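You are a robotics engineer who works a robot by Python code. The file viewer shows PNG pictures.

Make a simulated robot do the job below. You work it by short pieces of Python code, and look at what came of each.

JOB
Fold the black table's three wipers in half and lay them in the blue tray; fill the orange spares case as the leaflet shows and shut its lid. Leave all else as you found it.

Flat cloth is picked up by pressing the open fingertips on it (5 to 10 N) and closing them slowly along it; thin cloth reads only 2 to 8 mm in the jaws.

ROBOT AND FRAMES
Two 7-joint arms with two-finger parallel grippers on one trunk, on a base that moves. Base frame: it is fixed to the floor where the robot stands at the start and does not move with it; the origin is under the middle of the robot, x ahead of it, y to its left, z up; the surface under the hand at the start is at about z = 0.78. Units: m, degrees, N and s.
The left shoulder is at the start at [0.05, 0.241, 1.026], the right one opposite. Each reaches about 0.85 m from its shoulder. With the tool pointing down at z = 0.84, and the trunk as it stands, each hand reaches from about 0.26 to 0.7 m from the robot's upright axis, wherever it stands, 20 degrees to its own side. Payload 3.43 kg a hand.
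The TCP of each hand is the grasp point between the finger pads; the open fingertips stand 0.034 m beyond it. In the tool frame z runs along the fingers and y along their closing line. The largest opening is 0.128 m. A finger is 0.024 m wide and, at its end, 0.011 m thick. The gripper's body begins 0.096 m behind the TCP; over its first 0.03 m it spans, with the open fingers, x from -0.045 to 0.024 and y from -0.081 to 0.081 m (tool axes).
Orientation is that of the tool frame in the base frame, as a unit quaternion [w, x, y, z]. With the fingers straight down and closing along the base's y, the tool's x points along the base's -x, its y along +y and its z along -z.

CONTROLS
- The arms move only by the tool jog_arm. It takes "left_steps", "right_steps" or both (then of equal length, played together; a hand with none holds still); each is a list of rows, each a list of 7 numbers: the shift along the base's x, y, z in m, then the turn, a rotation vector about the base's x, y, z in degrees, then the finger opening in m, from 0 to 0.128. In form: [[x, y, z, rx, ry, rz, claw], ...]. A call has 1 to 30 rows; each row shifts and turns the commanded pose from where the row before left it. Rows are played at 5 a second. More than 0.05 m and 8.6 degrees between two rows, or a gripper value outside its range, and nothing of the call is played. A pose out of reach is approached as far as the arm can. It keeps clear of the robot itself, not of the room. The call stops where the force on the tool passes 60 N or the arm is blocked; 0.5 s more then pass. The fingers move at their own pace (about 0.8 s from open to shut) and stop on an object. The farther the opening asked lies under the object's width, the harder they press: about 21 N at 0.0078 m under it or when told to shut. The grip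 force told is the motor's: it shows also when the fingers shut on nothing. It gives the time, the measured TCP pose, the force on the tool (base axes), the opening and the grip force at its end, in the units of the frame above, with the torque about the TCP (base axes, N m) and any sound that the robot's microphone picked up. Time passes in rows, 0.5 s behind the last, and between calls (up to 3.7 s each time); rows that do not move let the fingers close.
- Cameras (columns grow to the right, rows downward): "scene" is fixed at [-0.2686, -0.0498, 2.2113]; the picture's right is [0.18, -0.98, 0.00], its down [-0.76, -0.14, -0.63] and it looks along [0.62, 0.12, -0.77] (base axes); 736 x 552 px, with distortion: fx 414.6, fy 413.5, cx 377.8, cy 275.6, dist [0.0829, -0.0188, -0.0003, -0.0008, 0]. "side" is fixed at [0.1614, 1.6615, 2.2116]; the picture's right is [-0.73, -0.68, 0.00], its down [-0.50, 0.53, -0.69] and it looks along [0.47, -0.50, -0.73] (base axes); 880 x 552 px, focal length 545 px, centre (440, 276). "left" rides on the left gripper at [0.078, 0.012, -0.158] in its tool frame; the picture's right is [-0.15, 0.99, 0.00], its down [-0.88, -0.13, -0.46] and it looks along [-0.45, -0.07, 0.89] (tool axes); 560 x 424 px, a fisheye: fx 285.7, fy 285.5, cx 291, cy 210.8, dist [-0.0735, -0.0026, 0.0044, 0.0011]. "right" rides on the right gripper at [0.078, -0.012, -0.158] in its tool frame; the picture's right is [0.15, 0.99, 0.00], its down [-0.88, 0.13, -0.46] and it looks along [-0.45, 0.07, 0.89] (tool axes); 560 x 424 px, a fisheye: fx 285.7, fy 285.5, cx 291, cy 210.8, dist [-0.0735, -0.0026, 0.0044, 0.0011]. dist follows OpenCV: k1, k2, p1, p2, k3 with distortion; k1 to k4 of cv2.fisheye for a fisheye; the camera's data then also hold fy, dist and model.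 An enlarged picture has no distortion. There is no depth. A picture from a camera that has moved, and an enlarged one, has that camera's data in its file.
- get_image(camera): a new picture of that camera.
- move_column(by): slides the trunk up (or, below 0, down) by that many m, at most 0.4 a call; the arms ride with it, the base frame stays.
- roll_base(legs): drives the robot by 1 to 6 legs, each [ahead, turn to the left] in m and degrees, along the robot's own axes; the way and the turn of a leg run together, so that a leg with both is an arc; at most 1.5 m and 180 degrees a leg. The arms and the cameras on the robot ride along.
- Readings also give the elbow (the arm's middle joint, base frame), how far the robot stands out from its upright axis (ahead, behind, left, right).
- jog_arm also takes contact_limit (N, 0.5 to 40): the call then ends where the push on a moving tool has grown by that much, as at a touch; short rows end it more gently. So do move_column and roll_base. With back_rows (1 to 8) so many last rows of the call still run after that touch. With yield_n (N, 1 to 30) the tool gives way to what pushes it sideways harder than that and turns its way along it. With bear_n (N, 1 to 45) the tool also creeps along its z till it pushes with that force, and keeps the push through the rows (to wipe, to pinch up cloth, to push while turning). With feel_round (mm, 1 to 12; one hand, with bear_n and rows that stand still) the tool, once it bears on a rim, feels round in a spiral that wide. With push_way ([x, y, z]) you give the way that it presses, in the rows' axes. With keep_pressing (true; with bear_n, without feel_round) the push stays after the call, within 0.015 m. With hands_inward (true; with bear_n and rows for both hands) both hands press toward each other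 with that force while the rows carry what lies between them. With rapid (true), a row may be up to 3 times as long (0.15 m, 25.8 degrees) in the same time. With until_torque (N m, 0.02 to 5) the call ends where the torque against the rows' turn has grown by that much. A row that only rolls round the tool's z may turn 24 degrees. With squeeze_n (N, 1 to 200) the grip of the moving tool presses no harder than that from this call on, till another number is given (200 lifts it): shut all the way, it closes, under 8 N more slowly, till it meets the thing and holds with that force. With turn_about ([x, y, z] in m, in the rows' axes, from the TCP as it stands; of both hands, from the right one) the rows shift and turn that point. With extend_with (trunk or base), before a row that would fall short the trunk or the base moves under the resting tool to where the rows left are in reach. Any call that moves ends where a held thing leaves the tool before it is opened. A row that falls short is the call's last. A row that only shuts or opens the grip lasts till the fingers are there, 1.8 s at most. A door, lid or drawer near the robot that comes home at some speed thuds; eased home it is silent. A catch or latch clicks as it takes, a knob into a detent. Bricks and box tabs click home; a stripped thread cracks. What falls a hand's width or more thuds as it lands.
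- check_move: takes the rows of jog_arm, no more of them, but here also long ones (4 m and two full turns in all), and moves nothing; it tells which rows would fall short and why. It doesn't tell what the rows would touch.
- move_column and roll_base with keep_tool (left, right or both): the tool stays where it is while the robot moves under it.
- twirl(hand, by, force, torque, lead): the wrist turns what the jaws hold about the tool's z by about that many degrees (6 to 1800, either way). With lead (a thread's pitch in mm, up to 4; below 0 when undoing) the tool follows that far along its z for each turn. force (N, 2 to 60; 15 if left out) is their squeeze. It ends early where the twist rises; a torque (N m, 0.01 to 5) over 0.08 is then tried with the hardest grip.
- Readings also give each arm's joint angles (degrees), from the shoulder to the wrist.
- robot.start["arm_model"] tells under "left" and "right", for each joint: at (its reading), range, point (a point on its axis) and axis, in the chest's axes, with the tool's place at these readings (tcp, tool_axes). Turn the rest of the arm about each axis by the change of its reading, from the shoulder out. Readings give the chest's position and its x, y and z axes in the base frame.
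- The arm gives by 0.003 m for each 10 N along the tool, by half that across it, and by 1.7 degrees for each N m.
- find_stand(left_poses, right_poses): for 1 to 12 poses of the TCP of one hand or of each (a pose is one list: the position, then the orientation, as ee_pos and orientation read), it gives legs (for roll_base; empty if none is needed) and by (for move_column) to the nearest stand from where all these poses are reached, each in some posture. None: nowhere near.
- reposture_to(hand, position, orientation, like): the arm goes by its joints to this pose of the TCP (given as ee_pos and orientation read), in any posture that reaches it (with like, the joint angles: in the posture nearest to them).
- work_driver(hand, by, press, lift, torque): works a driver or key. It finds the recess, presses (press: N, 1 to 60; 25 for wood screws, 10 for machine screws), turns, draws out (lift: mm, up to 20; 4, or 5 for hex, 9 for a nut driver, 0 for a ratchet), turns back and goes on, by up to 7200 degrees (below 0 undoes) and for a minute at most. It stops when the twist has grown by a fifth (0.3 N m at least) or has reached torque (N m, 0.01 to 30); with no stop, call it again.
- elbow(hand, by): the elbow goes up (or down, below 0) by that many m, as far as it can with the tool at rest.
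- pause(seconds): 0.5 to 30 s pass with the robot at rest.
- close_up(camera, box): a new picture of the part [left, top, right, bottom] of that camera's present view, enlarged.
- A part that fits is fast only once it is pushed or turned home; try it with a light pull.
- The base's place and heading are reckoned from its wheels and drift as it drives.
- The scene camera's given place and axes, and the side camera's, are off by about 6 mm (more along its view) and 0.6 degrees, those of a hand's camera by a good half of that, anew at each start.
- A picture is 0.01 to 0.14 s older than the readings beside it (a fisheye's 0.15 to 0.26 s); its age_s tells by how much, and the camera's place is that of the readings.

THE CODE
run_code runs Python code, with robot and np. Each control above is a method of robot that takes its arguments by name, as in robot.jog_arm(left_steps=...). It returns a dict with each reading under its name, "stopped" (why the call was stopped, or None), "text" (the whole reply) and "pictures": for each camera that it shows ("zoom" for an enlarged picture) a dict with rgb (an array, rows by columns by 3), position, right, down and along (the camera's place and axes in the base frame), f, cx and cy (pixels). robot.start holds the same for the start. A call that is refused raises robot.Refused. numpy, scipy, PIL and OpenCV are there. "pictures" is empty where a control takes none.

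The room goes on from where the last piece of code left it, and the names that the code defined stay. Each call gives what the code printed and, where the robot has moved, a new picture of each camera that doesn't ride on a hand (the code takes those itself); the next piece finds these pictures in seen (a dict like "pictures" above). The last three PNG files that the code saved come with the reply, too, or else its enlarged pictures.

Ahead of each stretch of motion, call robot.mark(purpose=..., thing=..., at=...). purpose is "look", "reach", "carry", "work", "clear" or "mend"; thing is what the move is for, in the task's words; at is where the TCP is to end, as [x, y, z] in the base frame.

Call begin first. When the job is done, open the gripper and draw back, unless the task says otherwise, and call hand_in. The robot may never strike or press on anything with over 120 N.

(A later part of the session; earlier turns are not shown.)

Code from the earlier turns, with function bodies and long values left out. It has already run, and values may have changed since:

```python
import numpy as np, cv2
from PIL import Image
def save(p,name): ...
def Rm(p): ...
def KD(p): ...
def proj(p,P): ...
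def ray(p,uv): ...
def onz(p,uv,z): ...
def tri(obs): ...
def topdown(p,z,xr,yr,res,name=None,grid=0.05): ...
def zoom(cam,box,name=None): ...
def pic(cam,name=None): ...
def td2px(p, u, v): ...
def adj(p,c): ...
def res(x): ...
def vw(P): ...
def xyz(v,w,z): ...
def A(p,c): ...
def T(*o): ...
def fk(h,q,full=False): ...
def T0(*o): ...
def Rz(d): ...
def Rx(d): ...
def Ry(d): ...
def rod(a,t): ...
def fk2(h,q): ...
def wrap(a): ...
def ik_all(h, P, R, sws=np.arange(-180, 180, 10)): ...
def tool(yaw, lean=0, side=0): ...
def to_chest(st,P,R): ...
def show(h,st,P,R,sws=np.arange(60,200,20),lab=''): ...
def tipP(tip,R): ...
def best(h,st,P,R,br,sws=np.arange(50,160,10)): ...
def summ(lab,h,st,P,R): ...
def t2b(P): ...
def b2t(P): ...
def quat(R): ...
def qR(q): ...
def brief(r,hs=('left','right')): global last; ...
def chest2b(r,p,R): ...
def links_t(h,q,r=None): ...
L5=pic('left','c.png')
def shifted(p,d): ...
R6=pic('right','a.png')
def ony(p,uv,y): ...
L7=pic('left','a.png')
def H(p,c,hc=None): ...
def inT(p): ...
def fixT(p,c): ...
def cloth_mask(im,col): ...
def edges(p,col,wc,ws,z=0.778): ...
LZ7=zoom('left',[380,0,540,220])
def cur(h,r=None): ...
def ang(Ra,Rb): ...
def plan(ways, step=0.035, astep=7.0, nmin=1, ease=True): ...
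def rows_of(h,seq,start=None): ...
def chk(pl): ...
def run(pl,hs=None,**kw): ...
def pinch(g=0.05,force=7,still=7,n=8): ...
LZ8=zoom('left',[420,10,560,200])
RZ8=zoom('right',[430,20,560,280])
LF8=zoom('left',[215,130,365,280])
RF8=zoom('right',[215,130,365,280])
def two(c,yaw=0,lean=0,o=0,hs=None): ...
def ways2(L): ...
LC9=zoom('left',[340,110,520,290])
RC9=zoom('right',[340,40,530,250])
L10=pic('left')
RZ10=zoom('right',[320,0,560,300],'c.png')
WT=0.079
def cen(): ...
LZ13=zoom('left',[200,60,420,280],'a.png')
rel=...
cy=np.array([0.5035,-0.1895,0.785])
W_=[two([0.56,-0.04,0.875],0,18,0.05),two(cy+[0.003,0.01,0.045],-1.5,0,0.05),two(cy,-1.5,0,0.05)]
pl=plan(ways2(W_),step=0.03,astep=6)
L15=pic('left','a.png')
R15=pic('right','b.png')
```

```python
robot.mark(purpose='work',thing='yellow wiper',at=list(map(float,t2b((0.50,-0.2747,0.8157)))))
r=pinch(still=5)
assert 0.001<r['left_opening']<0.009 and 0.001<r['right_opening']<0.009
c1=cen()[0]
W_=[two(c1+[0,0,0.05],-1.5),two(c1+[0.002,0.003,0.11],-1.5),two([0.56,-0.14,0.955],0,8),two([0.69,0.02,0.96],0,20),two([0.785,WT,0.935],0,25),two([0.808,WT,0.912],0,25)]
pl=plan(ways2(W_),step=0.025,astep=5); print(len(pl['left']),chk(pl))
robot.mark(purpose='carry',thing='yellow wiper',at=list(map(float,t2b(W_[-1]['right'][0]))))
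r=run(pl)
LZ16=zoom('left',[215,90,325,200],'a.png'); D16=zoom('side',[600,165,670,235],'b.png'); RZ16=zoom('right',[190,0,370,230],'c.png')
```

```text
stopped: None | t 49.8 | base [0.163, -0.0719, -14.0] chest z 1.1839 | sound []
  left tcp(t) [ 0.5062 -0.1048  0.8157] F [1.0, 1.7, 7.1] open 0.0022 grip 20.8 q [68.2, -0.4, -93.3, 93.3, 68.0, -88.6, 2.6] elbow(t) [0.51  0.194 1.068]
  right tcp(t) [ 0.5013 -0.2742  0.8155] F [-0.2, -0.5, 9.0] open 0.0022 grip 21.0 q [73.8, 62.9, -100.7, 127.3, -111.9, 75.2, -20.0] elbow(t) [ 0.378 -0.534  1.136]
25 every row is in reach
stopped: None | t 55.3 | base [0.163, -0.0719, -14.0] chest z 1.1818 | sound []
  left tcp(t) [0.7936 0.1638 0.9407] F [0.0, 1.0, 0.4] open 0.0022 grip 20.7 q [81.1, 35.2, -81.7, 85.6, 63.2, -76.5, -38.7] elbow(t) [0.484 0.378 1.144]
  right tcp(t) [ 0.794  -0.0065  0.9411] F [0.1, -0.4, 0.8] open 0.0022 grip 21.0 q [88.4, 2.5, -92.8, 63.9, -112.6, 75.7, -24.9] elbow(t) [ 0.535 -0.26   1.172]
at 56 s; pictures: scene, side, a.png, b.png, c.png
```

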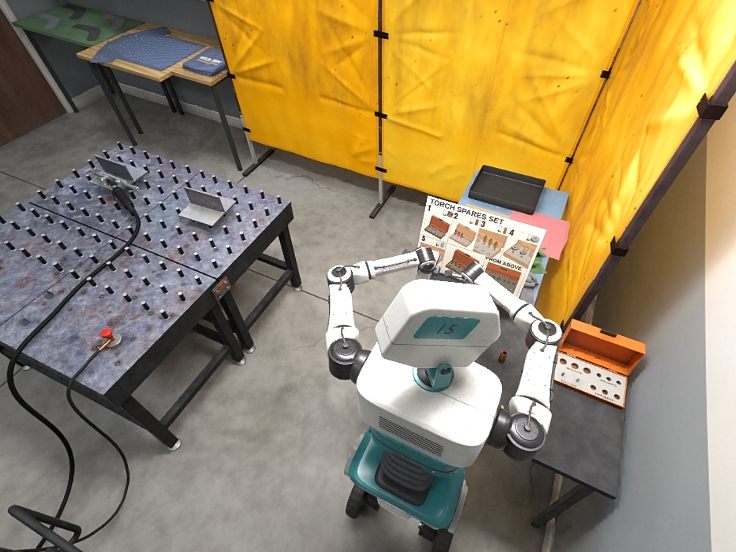

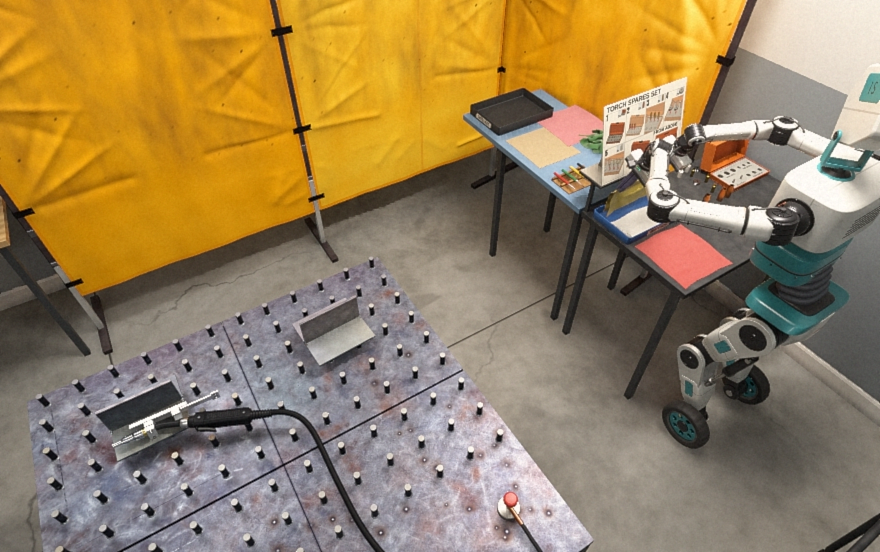

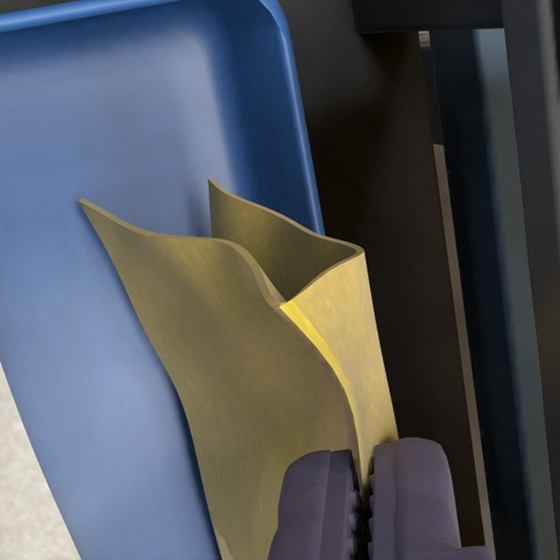

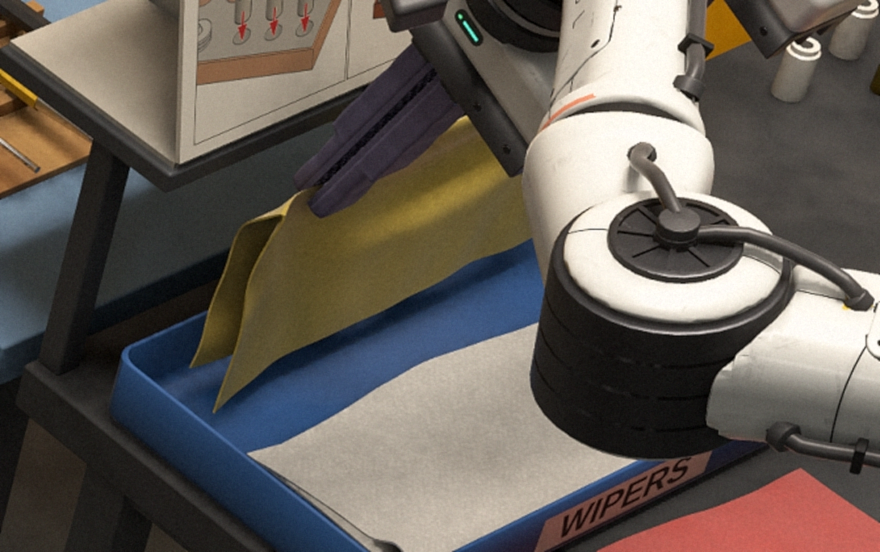

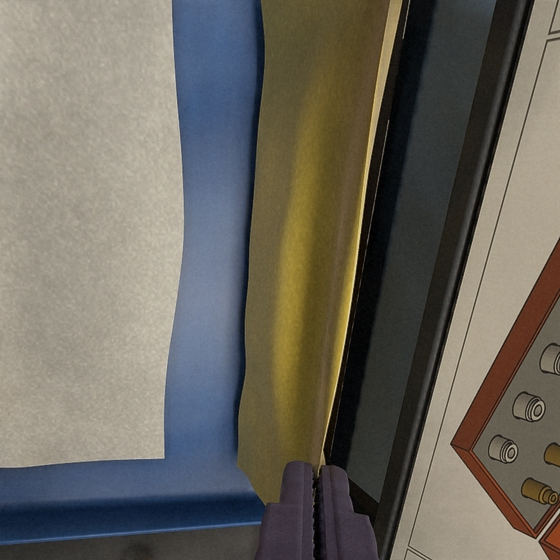

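```python
def lay(dz=0.0):
    W_=[two([0.797,WT,0.901],0,25),two([0.781,WT,0.896],0,26),two([0.762,WT,0.884],0,28),two([0.739,WT,0.861],0,33),two([0.714,WT,0.837+dz/2],0,39),two([0.686,WT,0.816+dz],0,45)]
    pl=plan(ways2(W_),step=0.012,astep=4); print(len(pl['left']),chk(pl)); return run(pl)
r=lay()
LZ17=zoom('left',[200,60,420,280],'a.png'); R17=pic('right','b.png'); zoom('side',[595,200,675,255],'c.png')
```

```text
16 every row is in reach
stopped: None | t 59.0 | base [0.163, -0.0719, -14.0] chest z 1.1836 | sound []
  left tcp(t) [0.6623 0.1647 0.84  ] F [0.7, 0.0, -0.2] open 0.0022 grip 21.1 q [59.6, 50.8, -92.8, 122.4, 13.4, -71.3, -2.6] elbow(t) [0.403 0.443 1.076]
  right tcp(t) [ 0.6619 -0.0059  0.8399] F [-0.4, -0.6, 1.1] open 0.0022 grip 20.3 q [78.2, 7.1, -111.7, 102.0, -151.8, 83.2, 21.0] elbow(t) [ 0.527 -0.286  1.113]
at 59 s; pictures: scene, side, a.png, b.png, c.png
```

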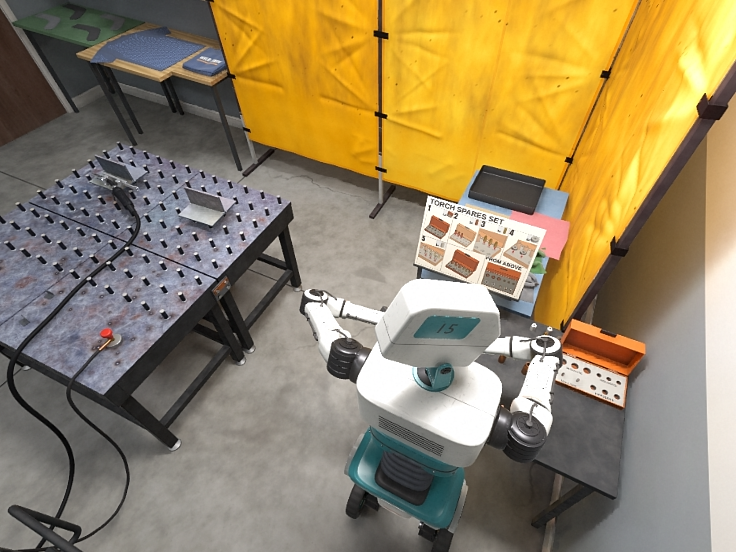

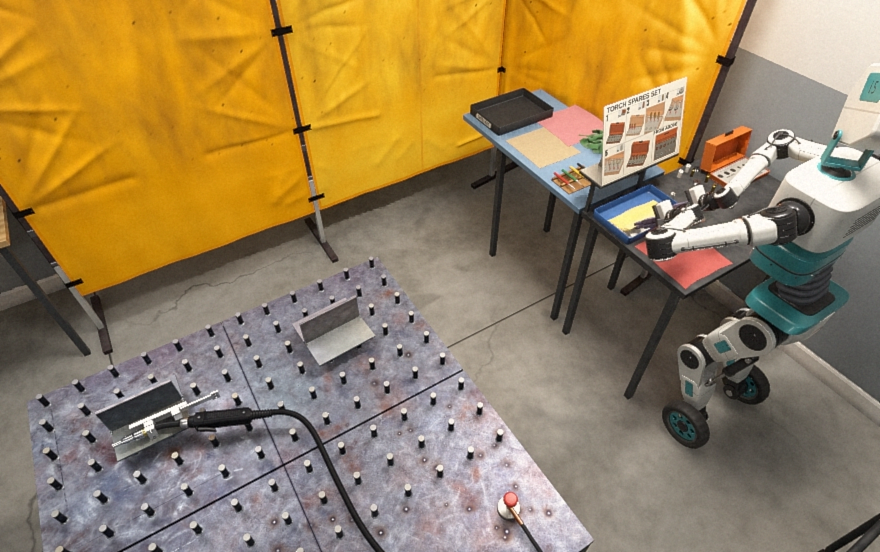

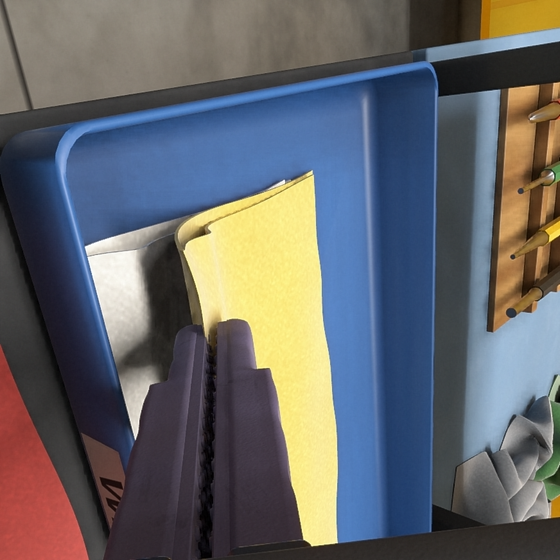

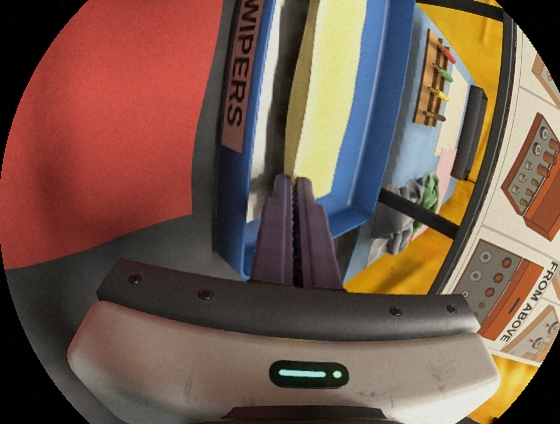

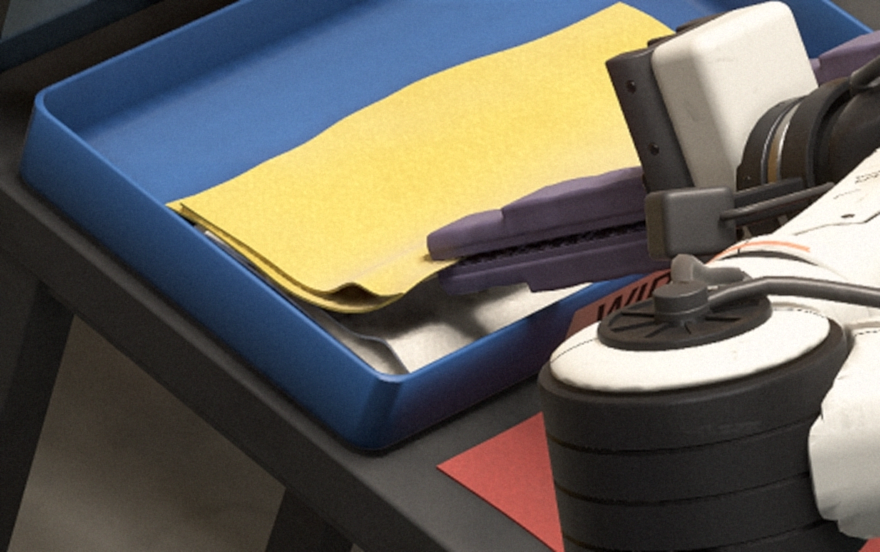

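```python
def release(c):
    c=np.array(c); f=lambda dv,dz,l,o: two(c+[dv,0,dz],0,l,o)
    return [f(0,0.001,45,0.008),f(0,0.002,45,0.012),f(0,0.002,45,0.012),f(-0.002,0.005,45,0.013),f(-0.010,0.015,45,0.016),f(-0.023,0.031,42,0.022),f(-0.042,0.048,36,0.03)]
rel=release([0.686,WT,0.816])
robot.mark(purpose='clear',thing='yellow wiper',at=list(map(float,t2b(rel[-1]['right'][0]))))
r=run(ways2(rel))
L18=pic('left'); R18=pic('right'); zoom('side',[585,165,705,255],'c.png')
edges(inT(H(L18,'L')),'red',0.1,[0.1,0.177],z=0.781); edges(inT(H(R18,'R')),'red',0.1,[0.007,0.05,0.1],z=0.781); edges(inT(H(L15,'L')),'red',0.1,[0.007,0.05],z=0.781)
zoom('left',[220,70,360,210],'a.png')
```

```text
stopped: None | t 61.5 | base [0.163, -0.0719, -14.0] chest z 1.1836 | sound []
  left tcp(t) [0.6237 0.1639 0.8917] F [-0.5, 2.0, 0.2] open 0.0302 grip 0.1 q [66.5, 53.7, -87.4, 131.8, 33.1, -80.6, -8.1] elbow(t) [0.405 0.453 1.105]
  right tcp(t) [ 0.6246 -0.0073  0.8905] F [0.4, -1.0, 0.5] open 0.0302 grip 0.1 q [82.9, 9.4, -102.9, 109.9, -136.5, 88.8, 16.5] elbow(t) [ 0.531 -0.297  1.141]
 w 0.100 near 0.3825 far 0.6065 mid 0.4945 len 0.224
 w 0.177 near 0.3845 far 0.6275 mid 0.5060 len 0.243
 v 0.420 right 0.0525 left 0.2205 mid 0.1365
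 v 0.500 right 0.0825 left 0.2195 mid 0.1510
 v 0.580 right 0.0685 left 0.2145 mid 0.1415
 w 0.007 near 0.3995 far 0.6225 mid 0.5110 len 0.223
 w 0.050 near 0.4215 far 0.6285 mid 0.5250 len 0.207
 w 0.100 near 0.4525 far 0.6335 mid 0.5430 len 0.181
 v 0.420 right -0.0215 left 0.0475 mid 0.0130
 v 0.500 right -0.0295 left 0.1405 mid 0.0555
 v 0.580 right -0.0285 left 0.1385 mid 0.0550
 w 0.007 near 0.3765 far 0.4775 mid 0.4270 len 0.101
 w 0.050 near 0.3805 far 0.4695 mid 0.4250 len 0.089
 v 0.420 right -0.0265 left 0.0755 mid 0.0245
at 62 s; pictures: scene, side, c.png, a.png
```

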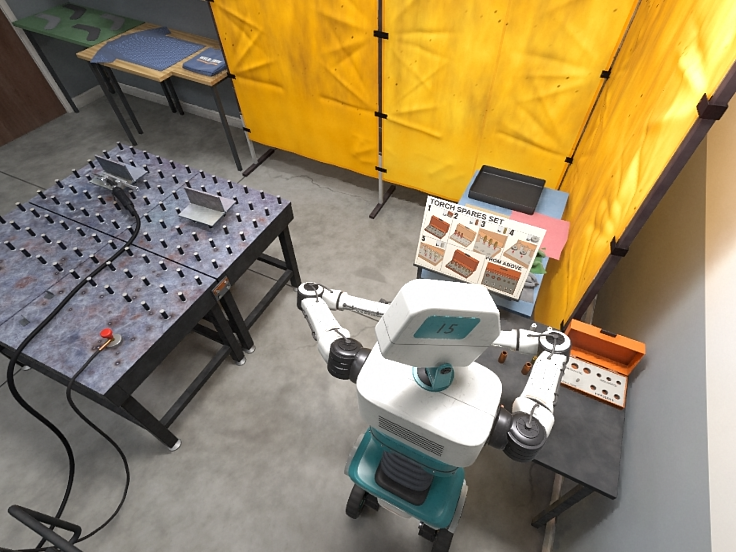

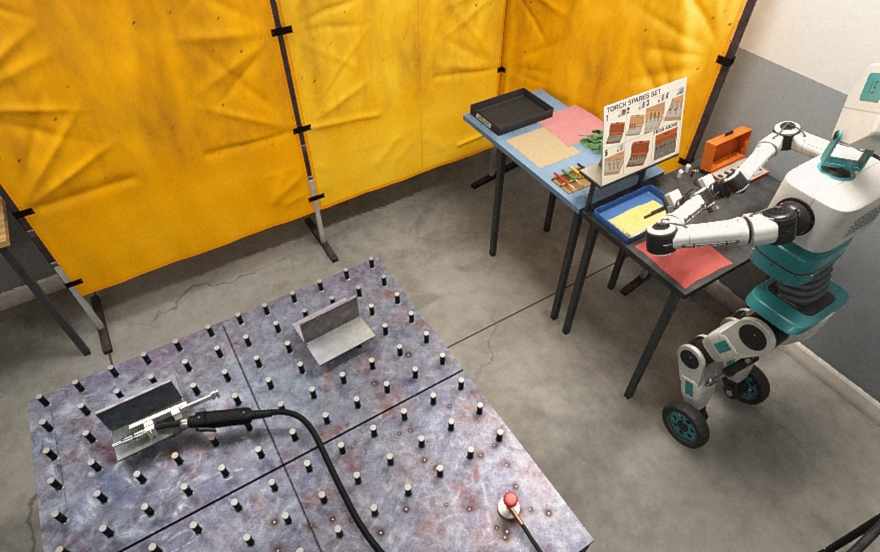

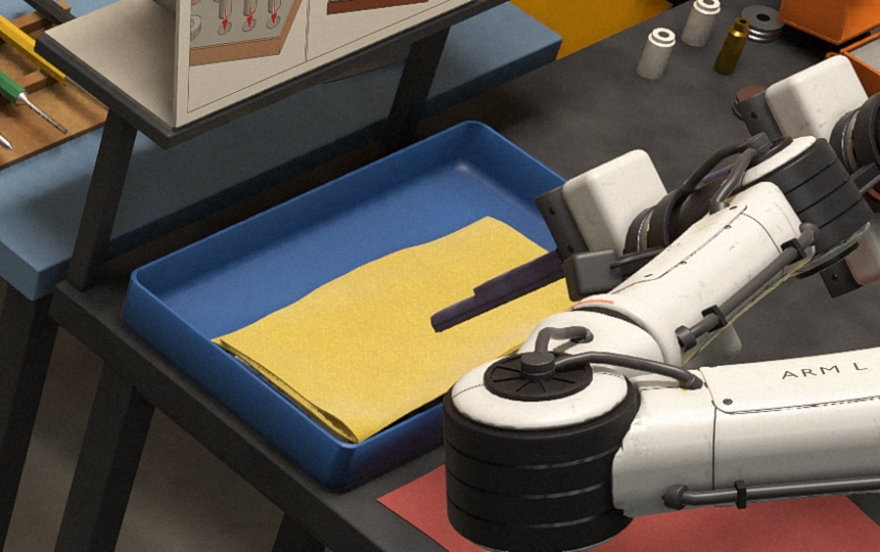

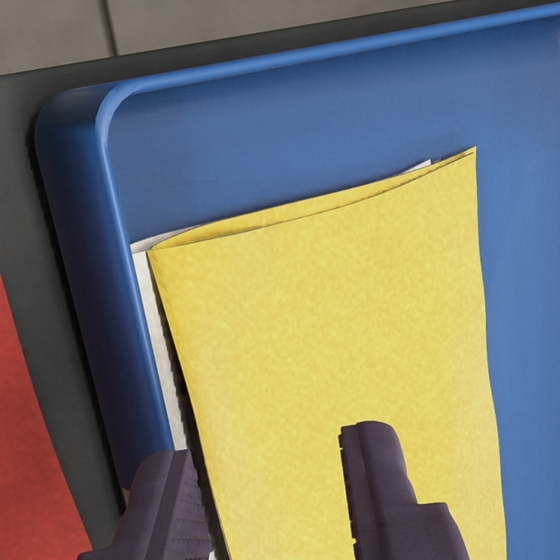

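```python
cr=np.array([0.503,0.094,0.785])
W_=[two([0.575,0.087,0.865],0,18,0.05),two(cr+[0.004,0,0.04],-1.7,0,0.05),two(cr,-1.7,0,0.05)]
pl=plan(ways2(W_),step=0.03,astep=6); t=chk(pl); print(len(pl['left']),t); assert 'every row' in t
robot.mark(purpose='reach',thing='red wiper',at=list(map(float,t2b(W_[-1]['right'][0]))))
r=run(pl)
L19=pic('left','a.png'); R19=pic('right','b.png')
edges(inT(H(R19,'R')),'red',0.1,[0.009,0.05,0.1],z=0.781)
print(onz(inT(H(L19,'L')),[(126,164),(432,115)],0.781))
```

```text
10 every row is in reach
stopped: None | t 64.5 | base [0.163, -0.0719, -14.0] chest z 1.1846 | sound []
  left tcp(t) [0.5055 0.1788 0.8191] F [0.5, 0.7, 0.3] open 0.0503 grip 0.1 q [63.3, 54.8, -87.7, 126.2, 65.7, -83.1, -19.1] elbow(t) [0.396 0.457 1.097]
  right tcp(t) [0.5002 0.0093 0.82  ] F [1.7, -0.9, 0.1] open 0.0503 grip 0.0 q [71.4, 7.8, -96.1, 102.8, -109.8, 86.1, 8.9] elbow(t) [ 0.519 -0.288  1.084]
 w 0.009 near 0.3755 far 0.6205 mid 0.4980 len 0.245
 w 0.050 near 0.3795 far 0.6265 mid 0.5030 len 0.247
 w 0.100 near 0.3795 far 0.6315 mid 0.5055 len 0.252
 v 0.420 right -0.0215 left 0.1505 mid 0.0645
 v 0.500 right -0.0225 left 0.1525 mid 0.0650
 v 0.580 right -0.0285 left 0.1775 mid 0.0745
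[[0.3772 0.2219 0.781 ]
 [0.6235 0.2166 0.781 ]]
at 65 s; pictures: scene, side, a.png, b.png
```

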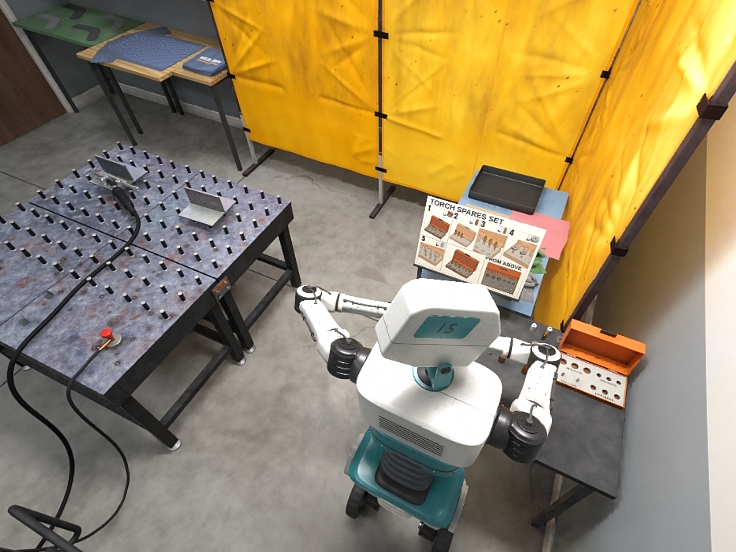

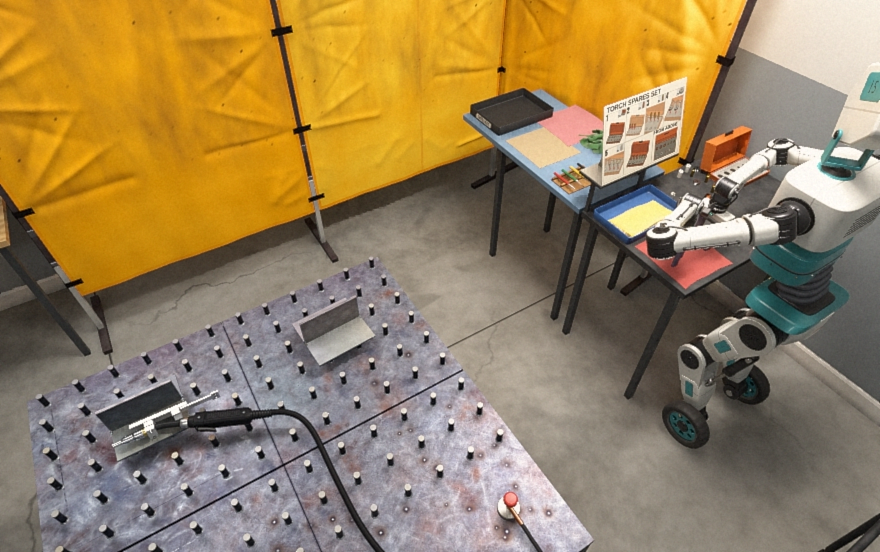

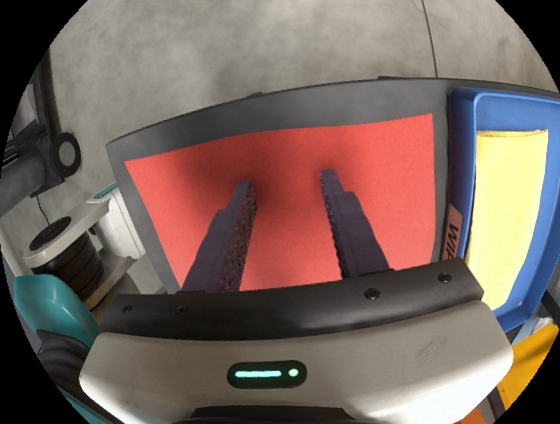

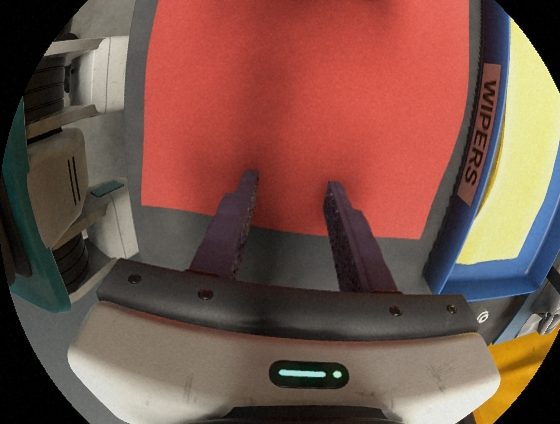

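```python
robot.mark(purpose='work',thing='red wiper',at=list(map(float,t2b((0.50,0.009,0.8157)))))
r=pinch(still=5)
assert 0.001<r['left_opening']<0.009 and 0.001<r['right_opening']<0.009
c1=cen()[0]
W_=[two(c1+[0,0,0.05],-1.7),two(c1+[0.003,0,0.11],-1.7),two([0.57,0.088,0.955],0,8),two([0.70,0.082,0.96],0,20),two([0.785,WT,0.937],0,25),two([0.810,WT,0.913],0,25)]
pl=plan(ways2(W_),step=0.025,astep=5); t=chk(pl); print(len(pl['left']),t); assert 'every row' in t
robot.mark(purpose='carry',thing='red wiper',at=list(map(float,t2b(W_[-1]['right'][0]))))
r=run(pl)
LZ20=zoom('left',[215,90,325,200],'a.png'); D20=zoom('side',[600,165,670,235],'b.png'); RZ20=zoom('right',[190,0,370,230],'c.png')
```

```text
stopped: None | t 70.1 | base [0.163, -0.0719, -14.0] chest z 1.1847 | sound []
  left tcp(t) [0.5056 0.1782 0.8156] F [-0.7, 1.8, 8.2] open 0.0022 grip 20.9 q [62.8, 54.3, -87.8, 125.6, 65.3, -83.1, -19.3] elbow(t) [0.397 0.455 1.095]
  right tcp(t) [0.4998 0.0096 0.8155] F [1.3, -1.1, 8.4] open 0.0025 grip 18.2 q [70.9, 8.0, -96.5, 102.6, -110.5, 85.4, 8.8] elbow(t) [ 0.517 -0.29   1.081]
20 every row is in reach
stopped: None | t 74.6 | base [0.163, -0.0719, -14.0] chest z 1.1836 | sound []
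  left tcp(t) [0.7961 0.1648 0.9416] F [-1.3, 0.7, 0.2] open 0.0022 grip 20.9 q [79.4, 34.9, -79.1, 84.7, 62.3, -77.2, -40.5] elbow(t) [0.483 0.377 1.138]
  right tcp(t) [ 0.7962 -0.0059  0.9421] F [1.2, 1.7, 2.0] open 0.0025 grip 16.9 q [86.6, 2.2, -89.7, 62.9, -115.1, 77.0, -26.3] elbow(t) [ 0.535 -0.258  1.165]
at 75 s; pictures: scene, side, a.png, b.png, c.png
```

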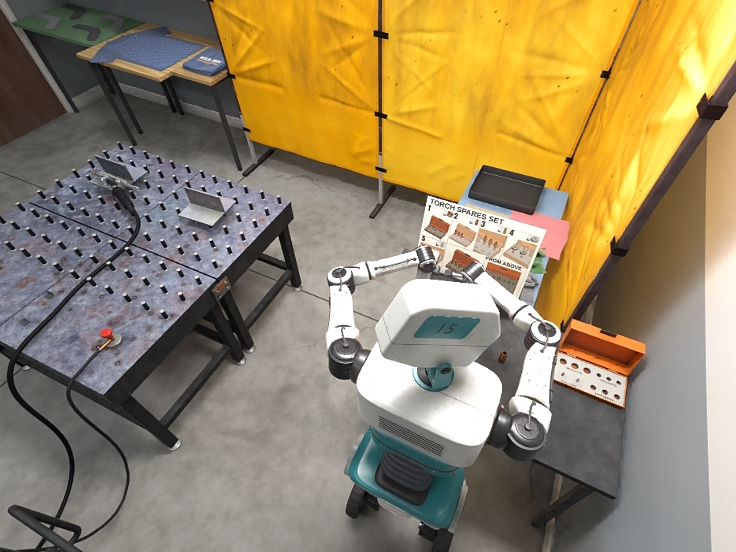

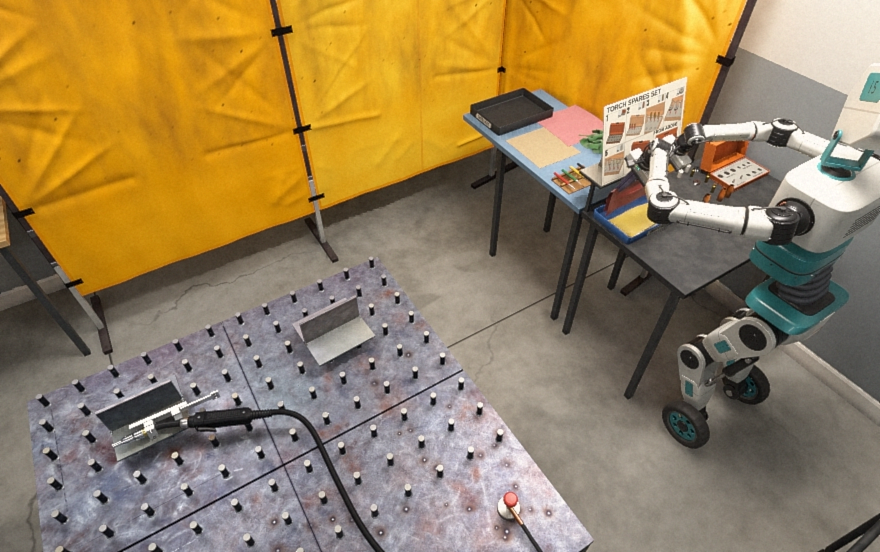

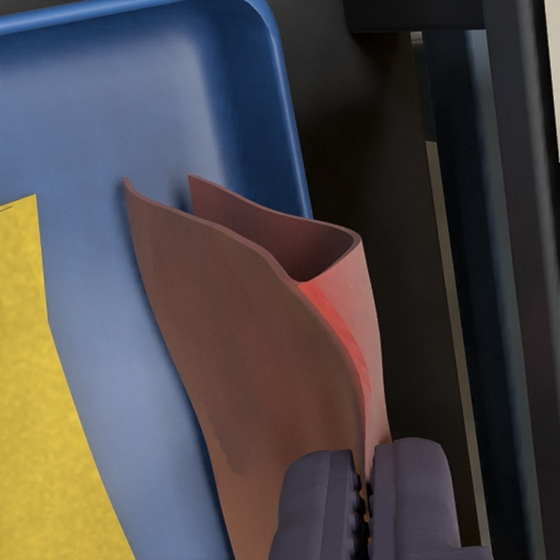

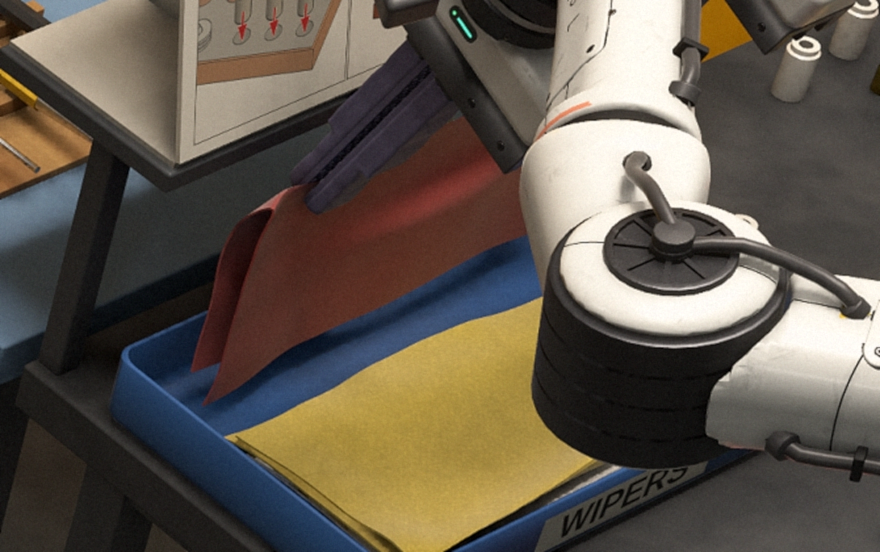

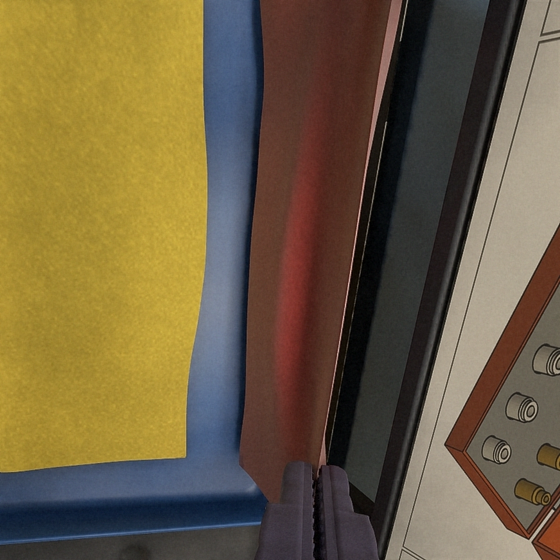

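```python
W_=[two([0.799,WT,0.901],0,25),two([0.784,WT,0.896],0,26),two([0.765,WT,0.884],0,28),two([0.742,WT,0.862],0,33),two([0.717,WT,0.840],0,39),two([0.690,WT,0.821],0,45)]
pl=plan(ways2(W_),step=0.012,astep=4); t=chk(pl); print(len(pl['left']),t); assert 'every row' in t
r=run(pl)
LZ21=zoom('left',[200,60,420,280],'a.png'); R21=pic('right','b.png'); zoom('side',[595,200,675,255],'c.png')
```

```text
16 every row is in reach
stopped: None | t 78.7 | base [0.163, -0.0719, -14.0] chest z 1.1836 | sound []
  left tcp(t) [0.6653 0.1636 0.8448] F [0.4, 1.2, 0.1] open 0.0022 grip 20.8 q [58.7, 50.4, -90.6, 122.3, 14.2, -72.3, -4.4] elbow(t) [0.403 0.441 1.073]
  right tcp(t) [ 0.6652 -0.0058  0.8439] F [0.4, -1.2, 2.2] open 0.0025 grip 17.4 q [75.3, 8.3, -108.1, 101.8, -153.9, 84.8, 17.5] elbow(t) [ 0.523 -0.292  1.099]
at 79 s; pictures: scene, side, a.png, b.png, c.png
```

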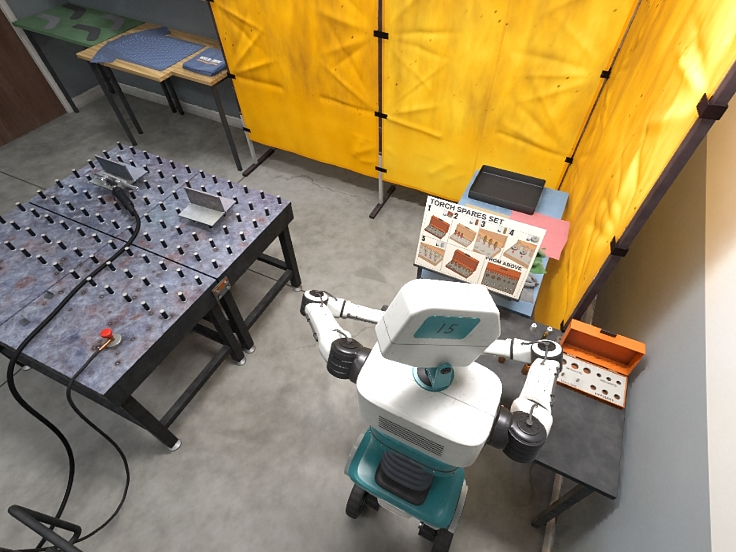

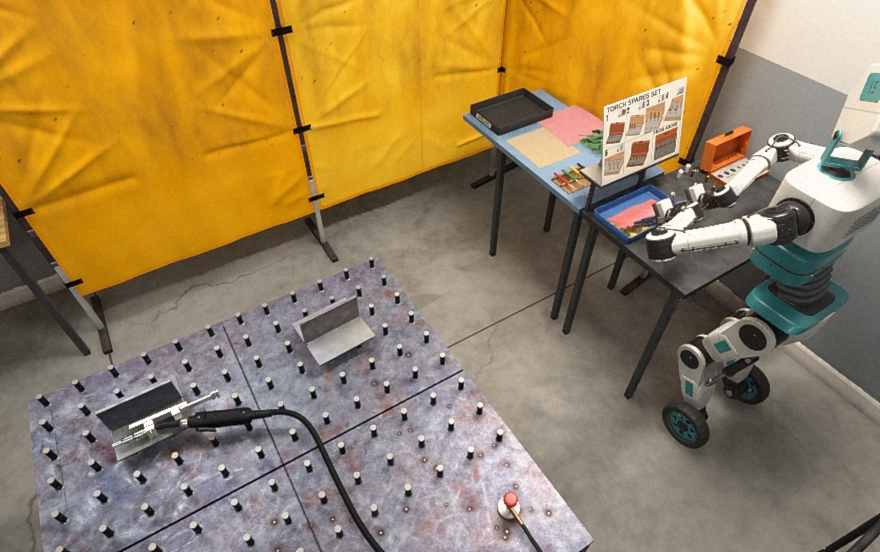

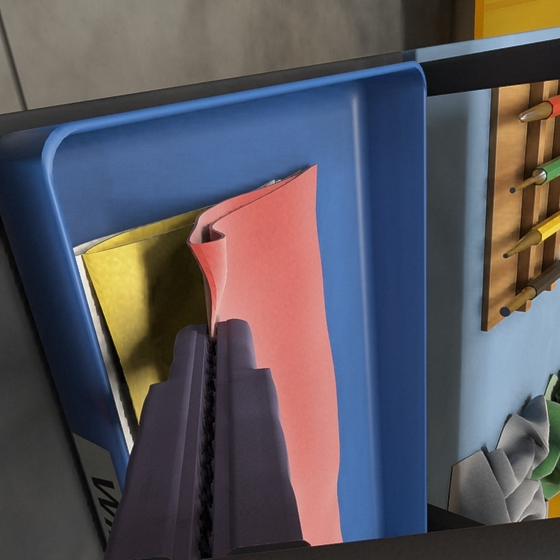

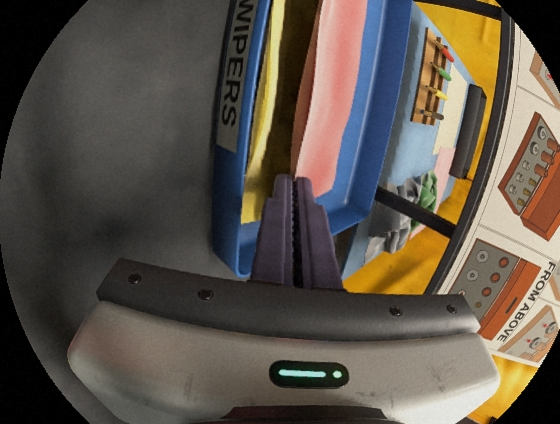

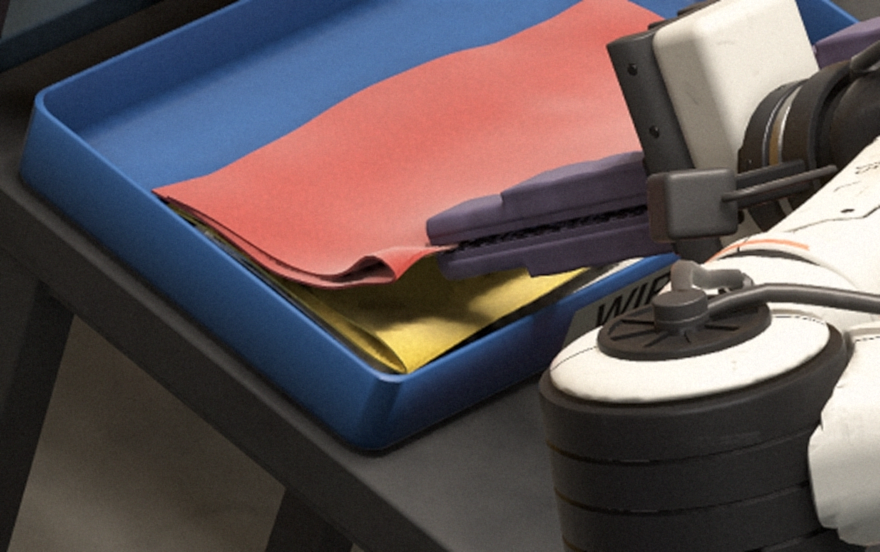

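```python
rel=[two([0.686,WT,0.820],0,45,0),two([0.683,WT,0.820],0,45,0)]+release([0.683,WT,0.820])
robot.mark(purpose='clear',thing='red wiper',at=list(map(float,t2b(rel[-1]['right'][0]))))
r=run(ways2(rel))
L22=pic('left'); R22=pic('right','b.png'); zoom('side',[585,165,705,255],'c.png'); zoom('left',[220,70,360,210],'a.png')
```

```text
stopped: None | t 81.1 | base [0.1631, -0.0719, -14.0] chest z 1.1836 | sound []
  left tcp(t) [0.6211 0.1642 0.8953] F [1.8, 0.9, -1.3] open 0.0295 grip 0.1 q [64.7, 53.8, -85.2, 132.8, 32.5, -82.0, -8.6] elbow(t) [0.402 0.454 1.1  ]
  right tcp(t) [ 0.6216 -0.0065  0.8959] F [-0.4, -1.2, 2.6] open 0.0305 grip 0.0 q [79.7, 10.0, -99.1, 110.6, -138.3, 92.2, 13.6] elbow(t) [ 0.528 -0.3    1.125]
at 81 s; pictures: scene, side, b.png, c.png, a.png
```

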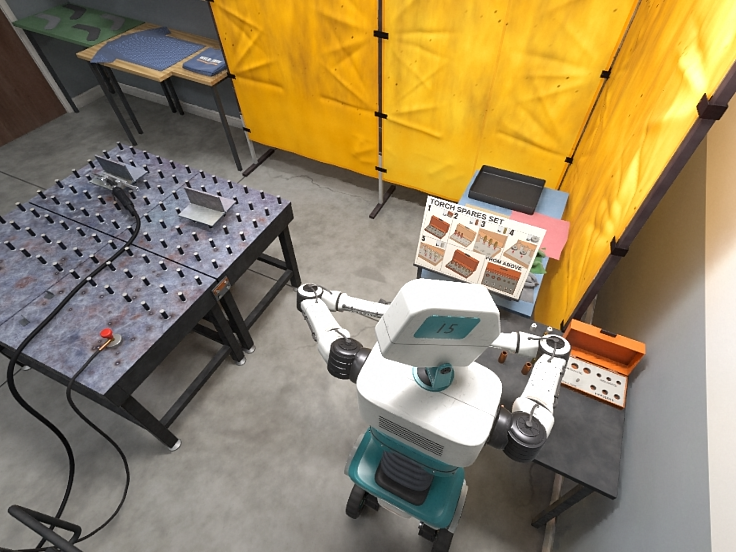

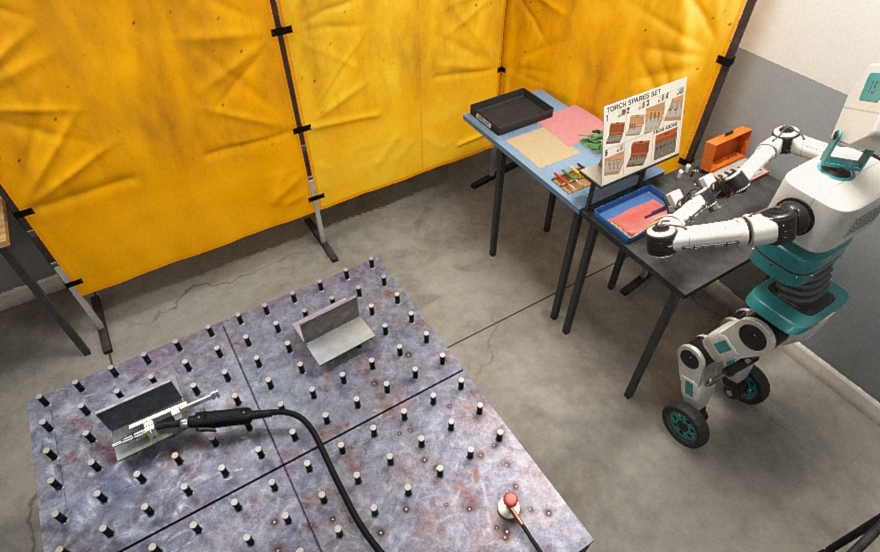

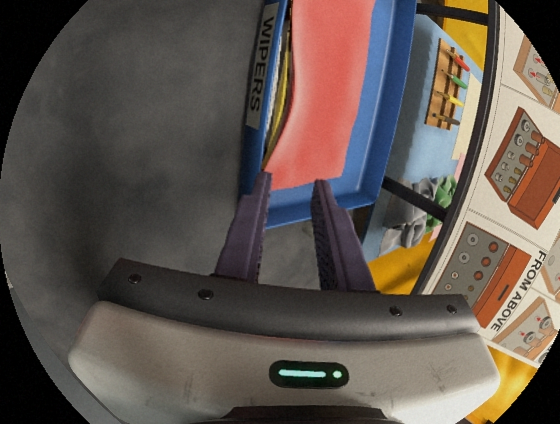

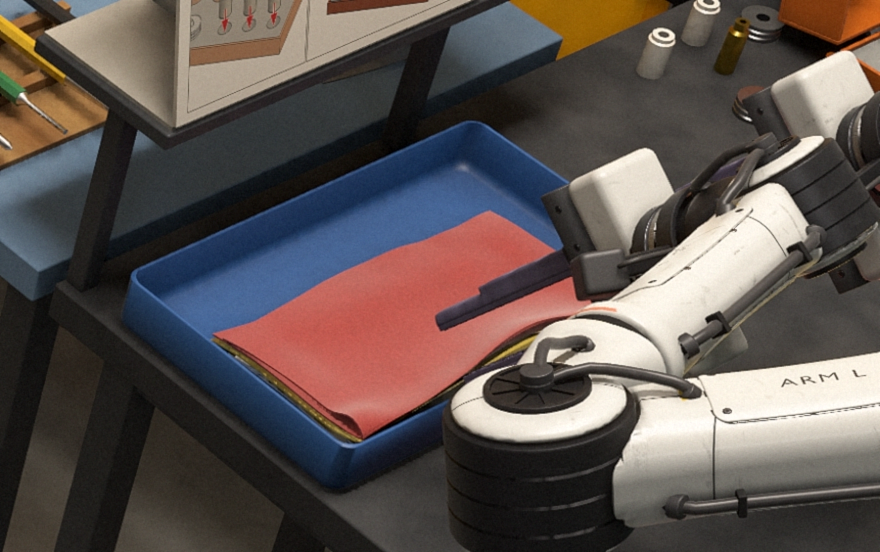

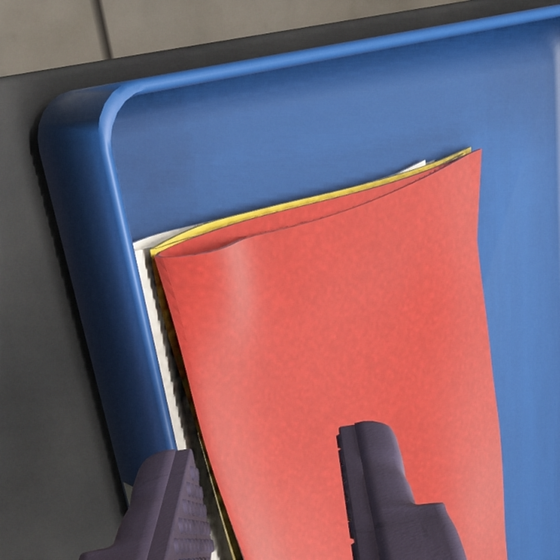

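```python
def sheet(ps,name,cols=2):
    ims=[p['rgb'] if isinstance(p,dict) else p for p in ps]; h=max(i.shape[0] for i in ims); w=max(i.shape[1] for i in ims); rows=(len(ims)+cols-1)//cols
    S=np.zeros((rows*h,cols*w,3),np.uint8)
    for k,i in enumerate(ims): S[(k//cols)*h:(k//cols)*h+i.shape[0],(k%cols)*w:(k%cols)*w+i.shape[1]]=i
    Image.fromarray(S).save(name)
sheet([LC9,RC9,LZ7,LZ8],'a.png'); sheet([RZ8,LF8,RF8,RZ10],'b.png')
def around(cam,P,half,name=None):
    p=pic(cam); c={'left':'L','right':'R'}.get(cam)
    q=inT(H(p,c)) if c else fixT(p,'S' if cam=='scene' else 'D')
    u,v=proj(q,P)[0]; Hh,Ww=p['rgb'].shape[:2]
    z=zoom(cam,[max(0,u-half),max(0,v-half),min(Ww,u+half),min(Hh,v+half)],name)
    return z
Dr=zoom('side',[675,150,735,200]); Sr=zoom('scene',[520,315,590,365])
sheet([Dr,Sr],'c.png',1)
```

```text
at 81 s; pictures: a.png, b.png, c.png
```

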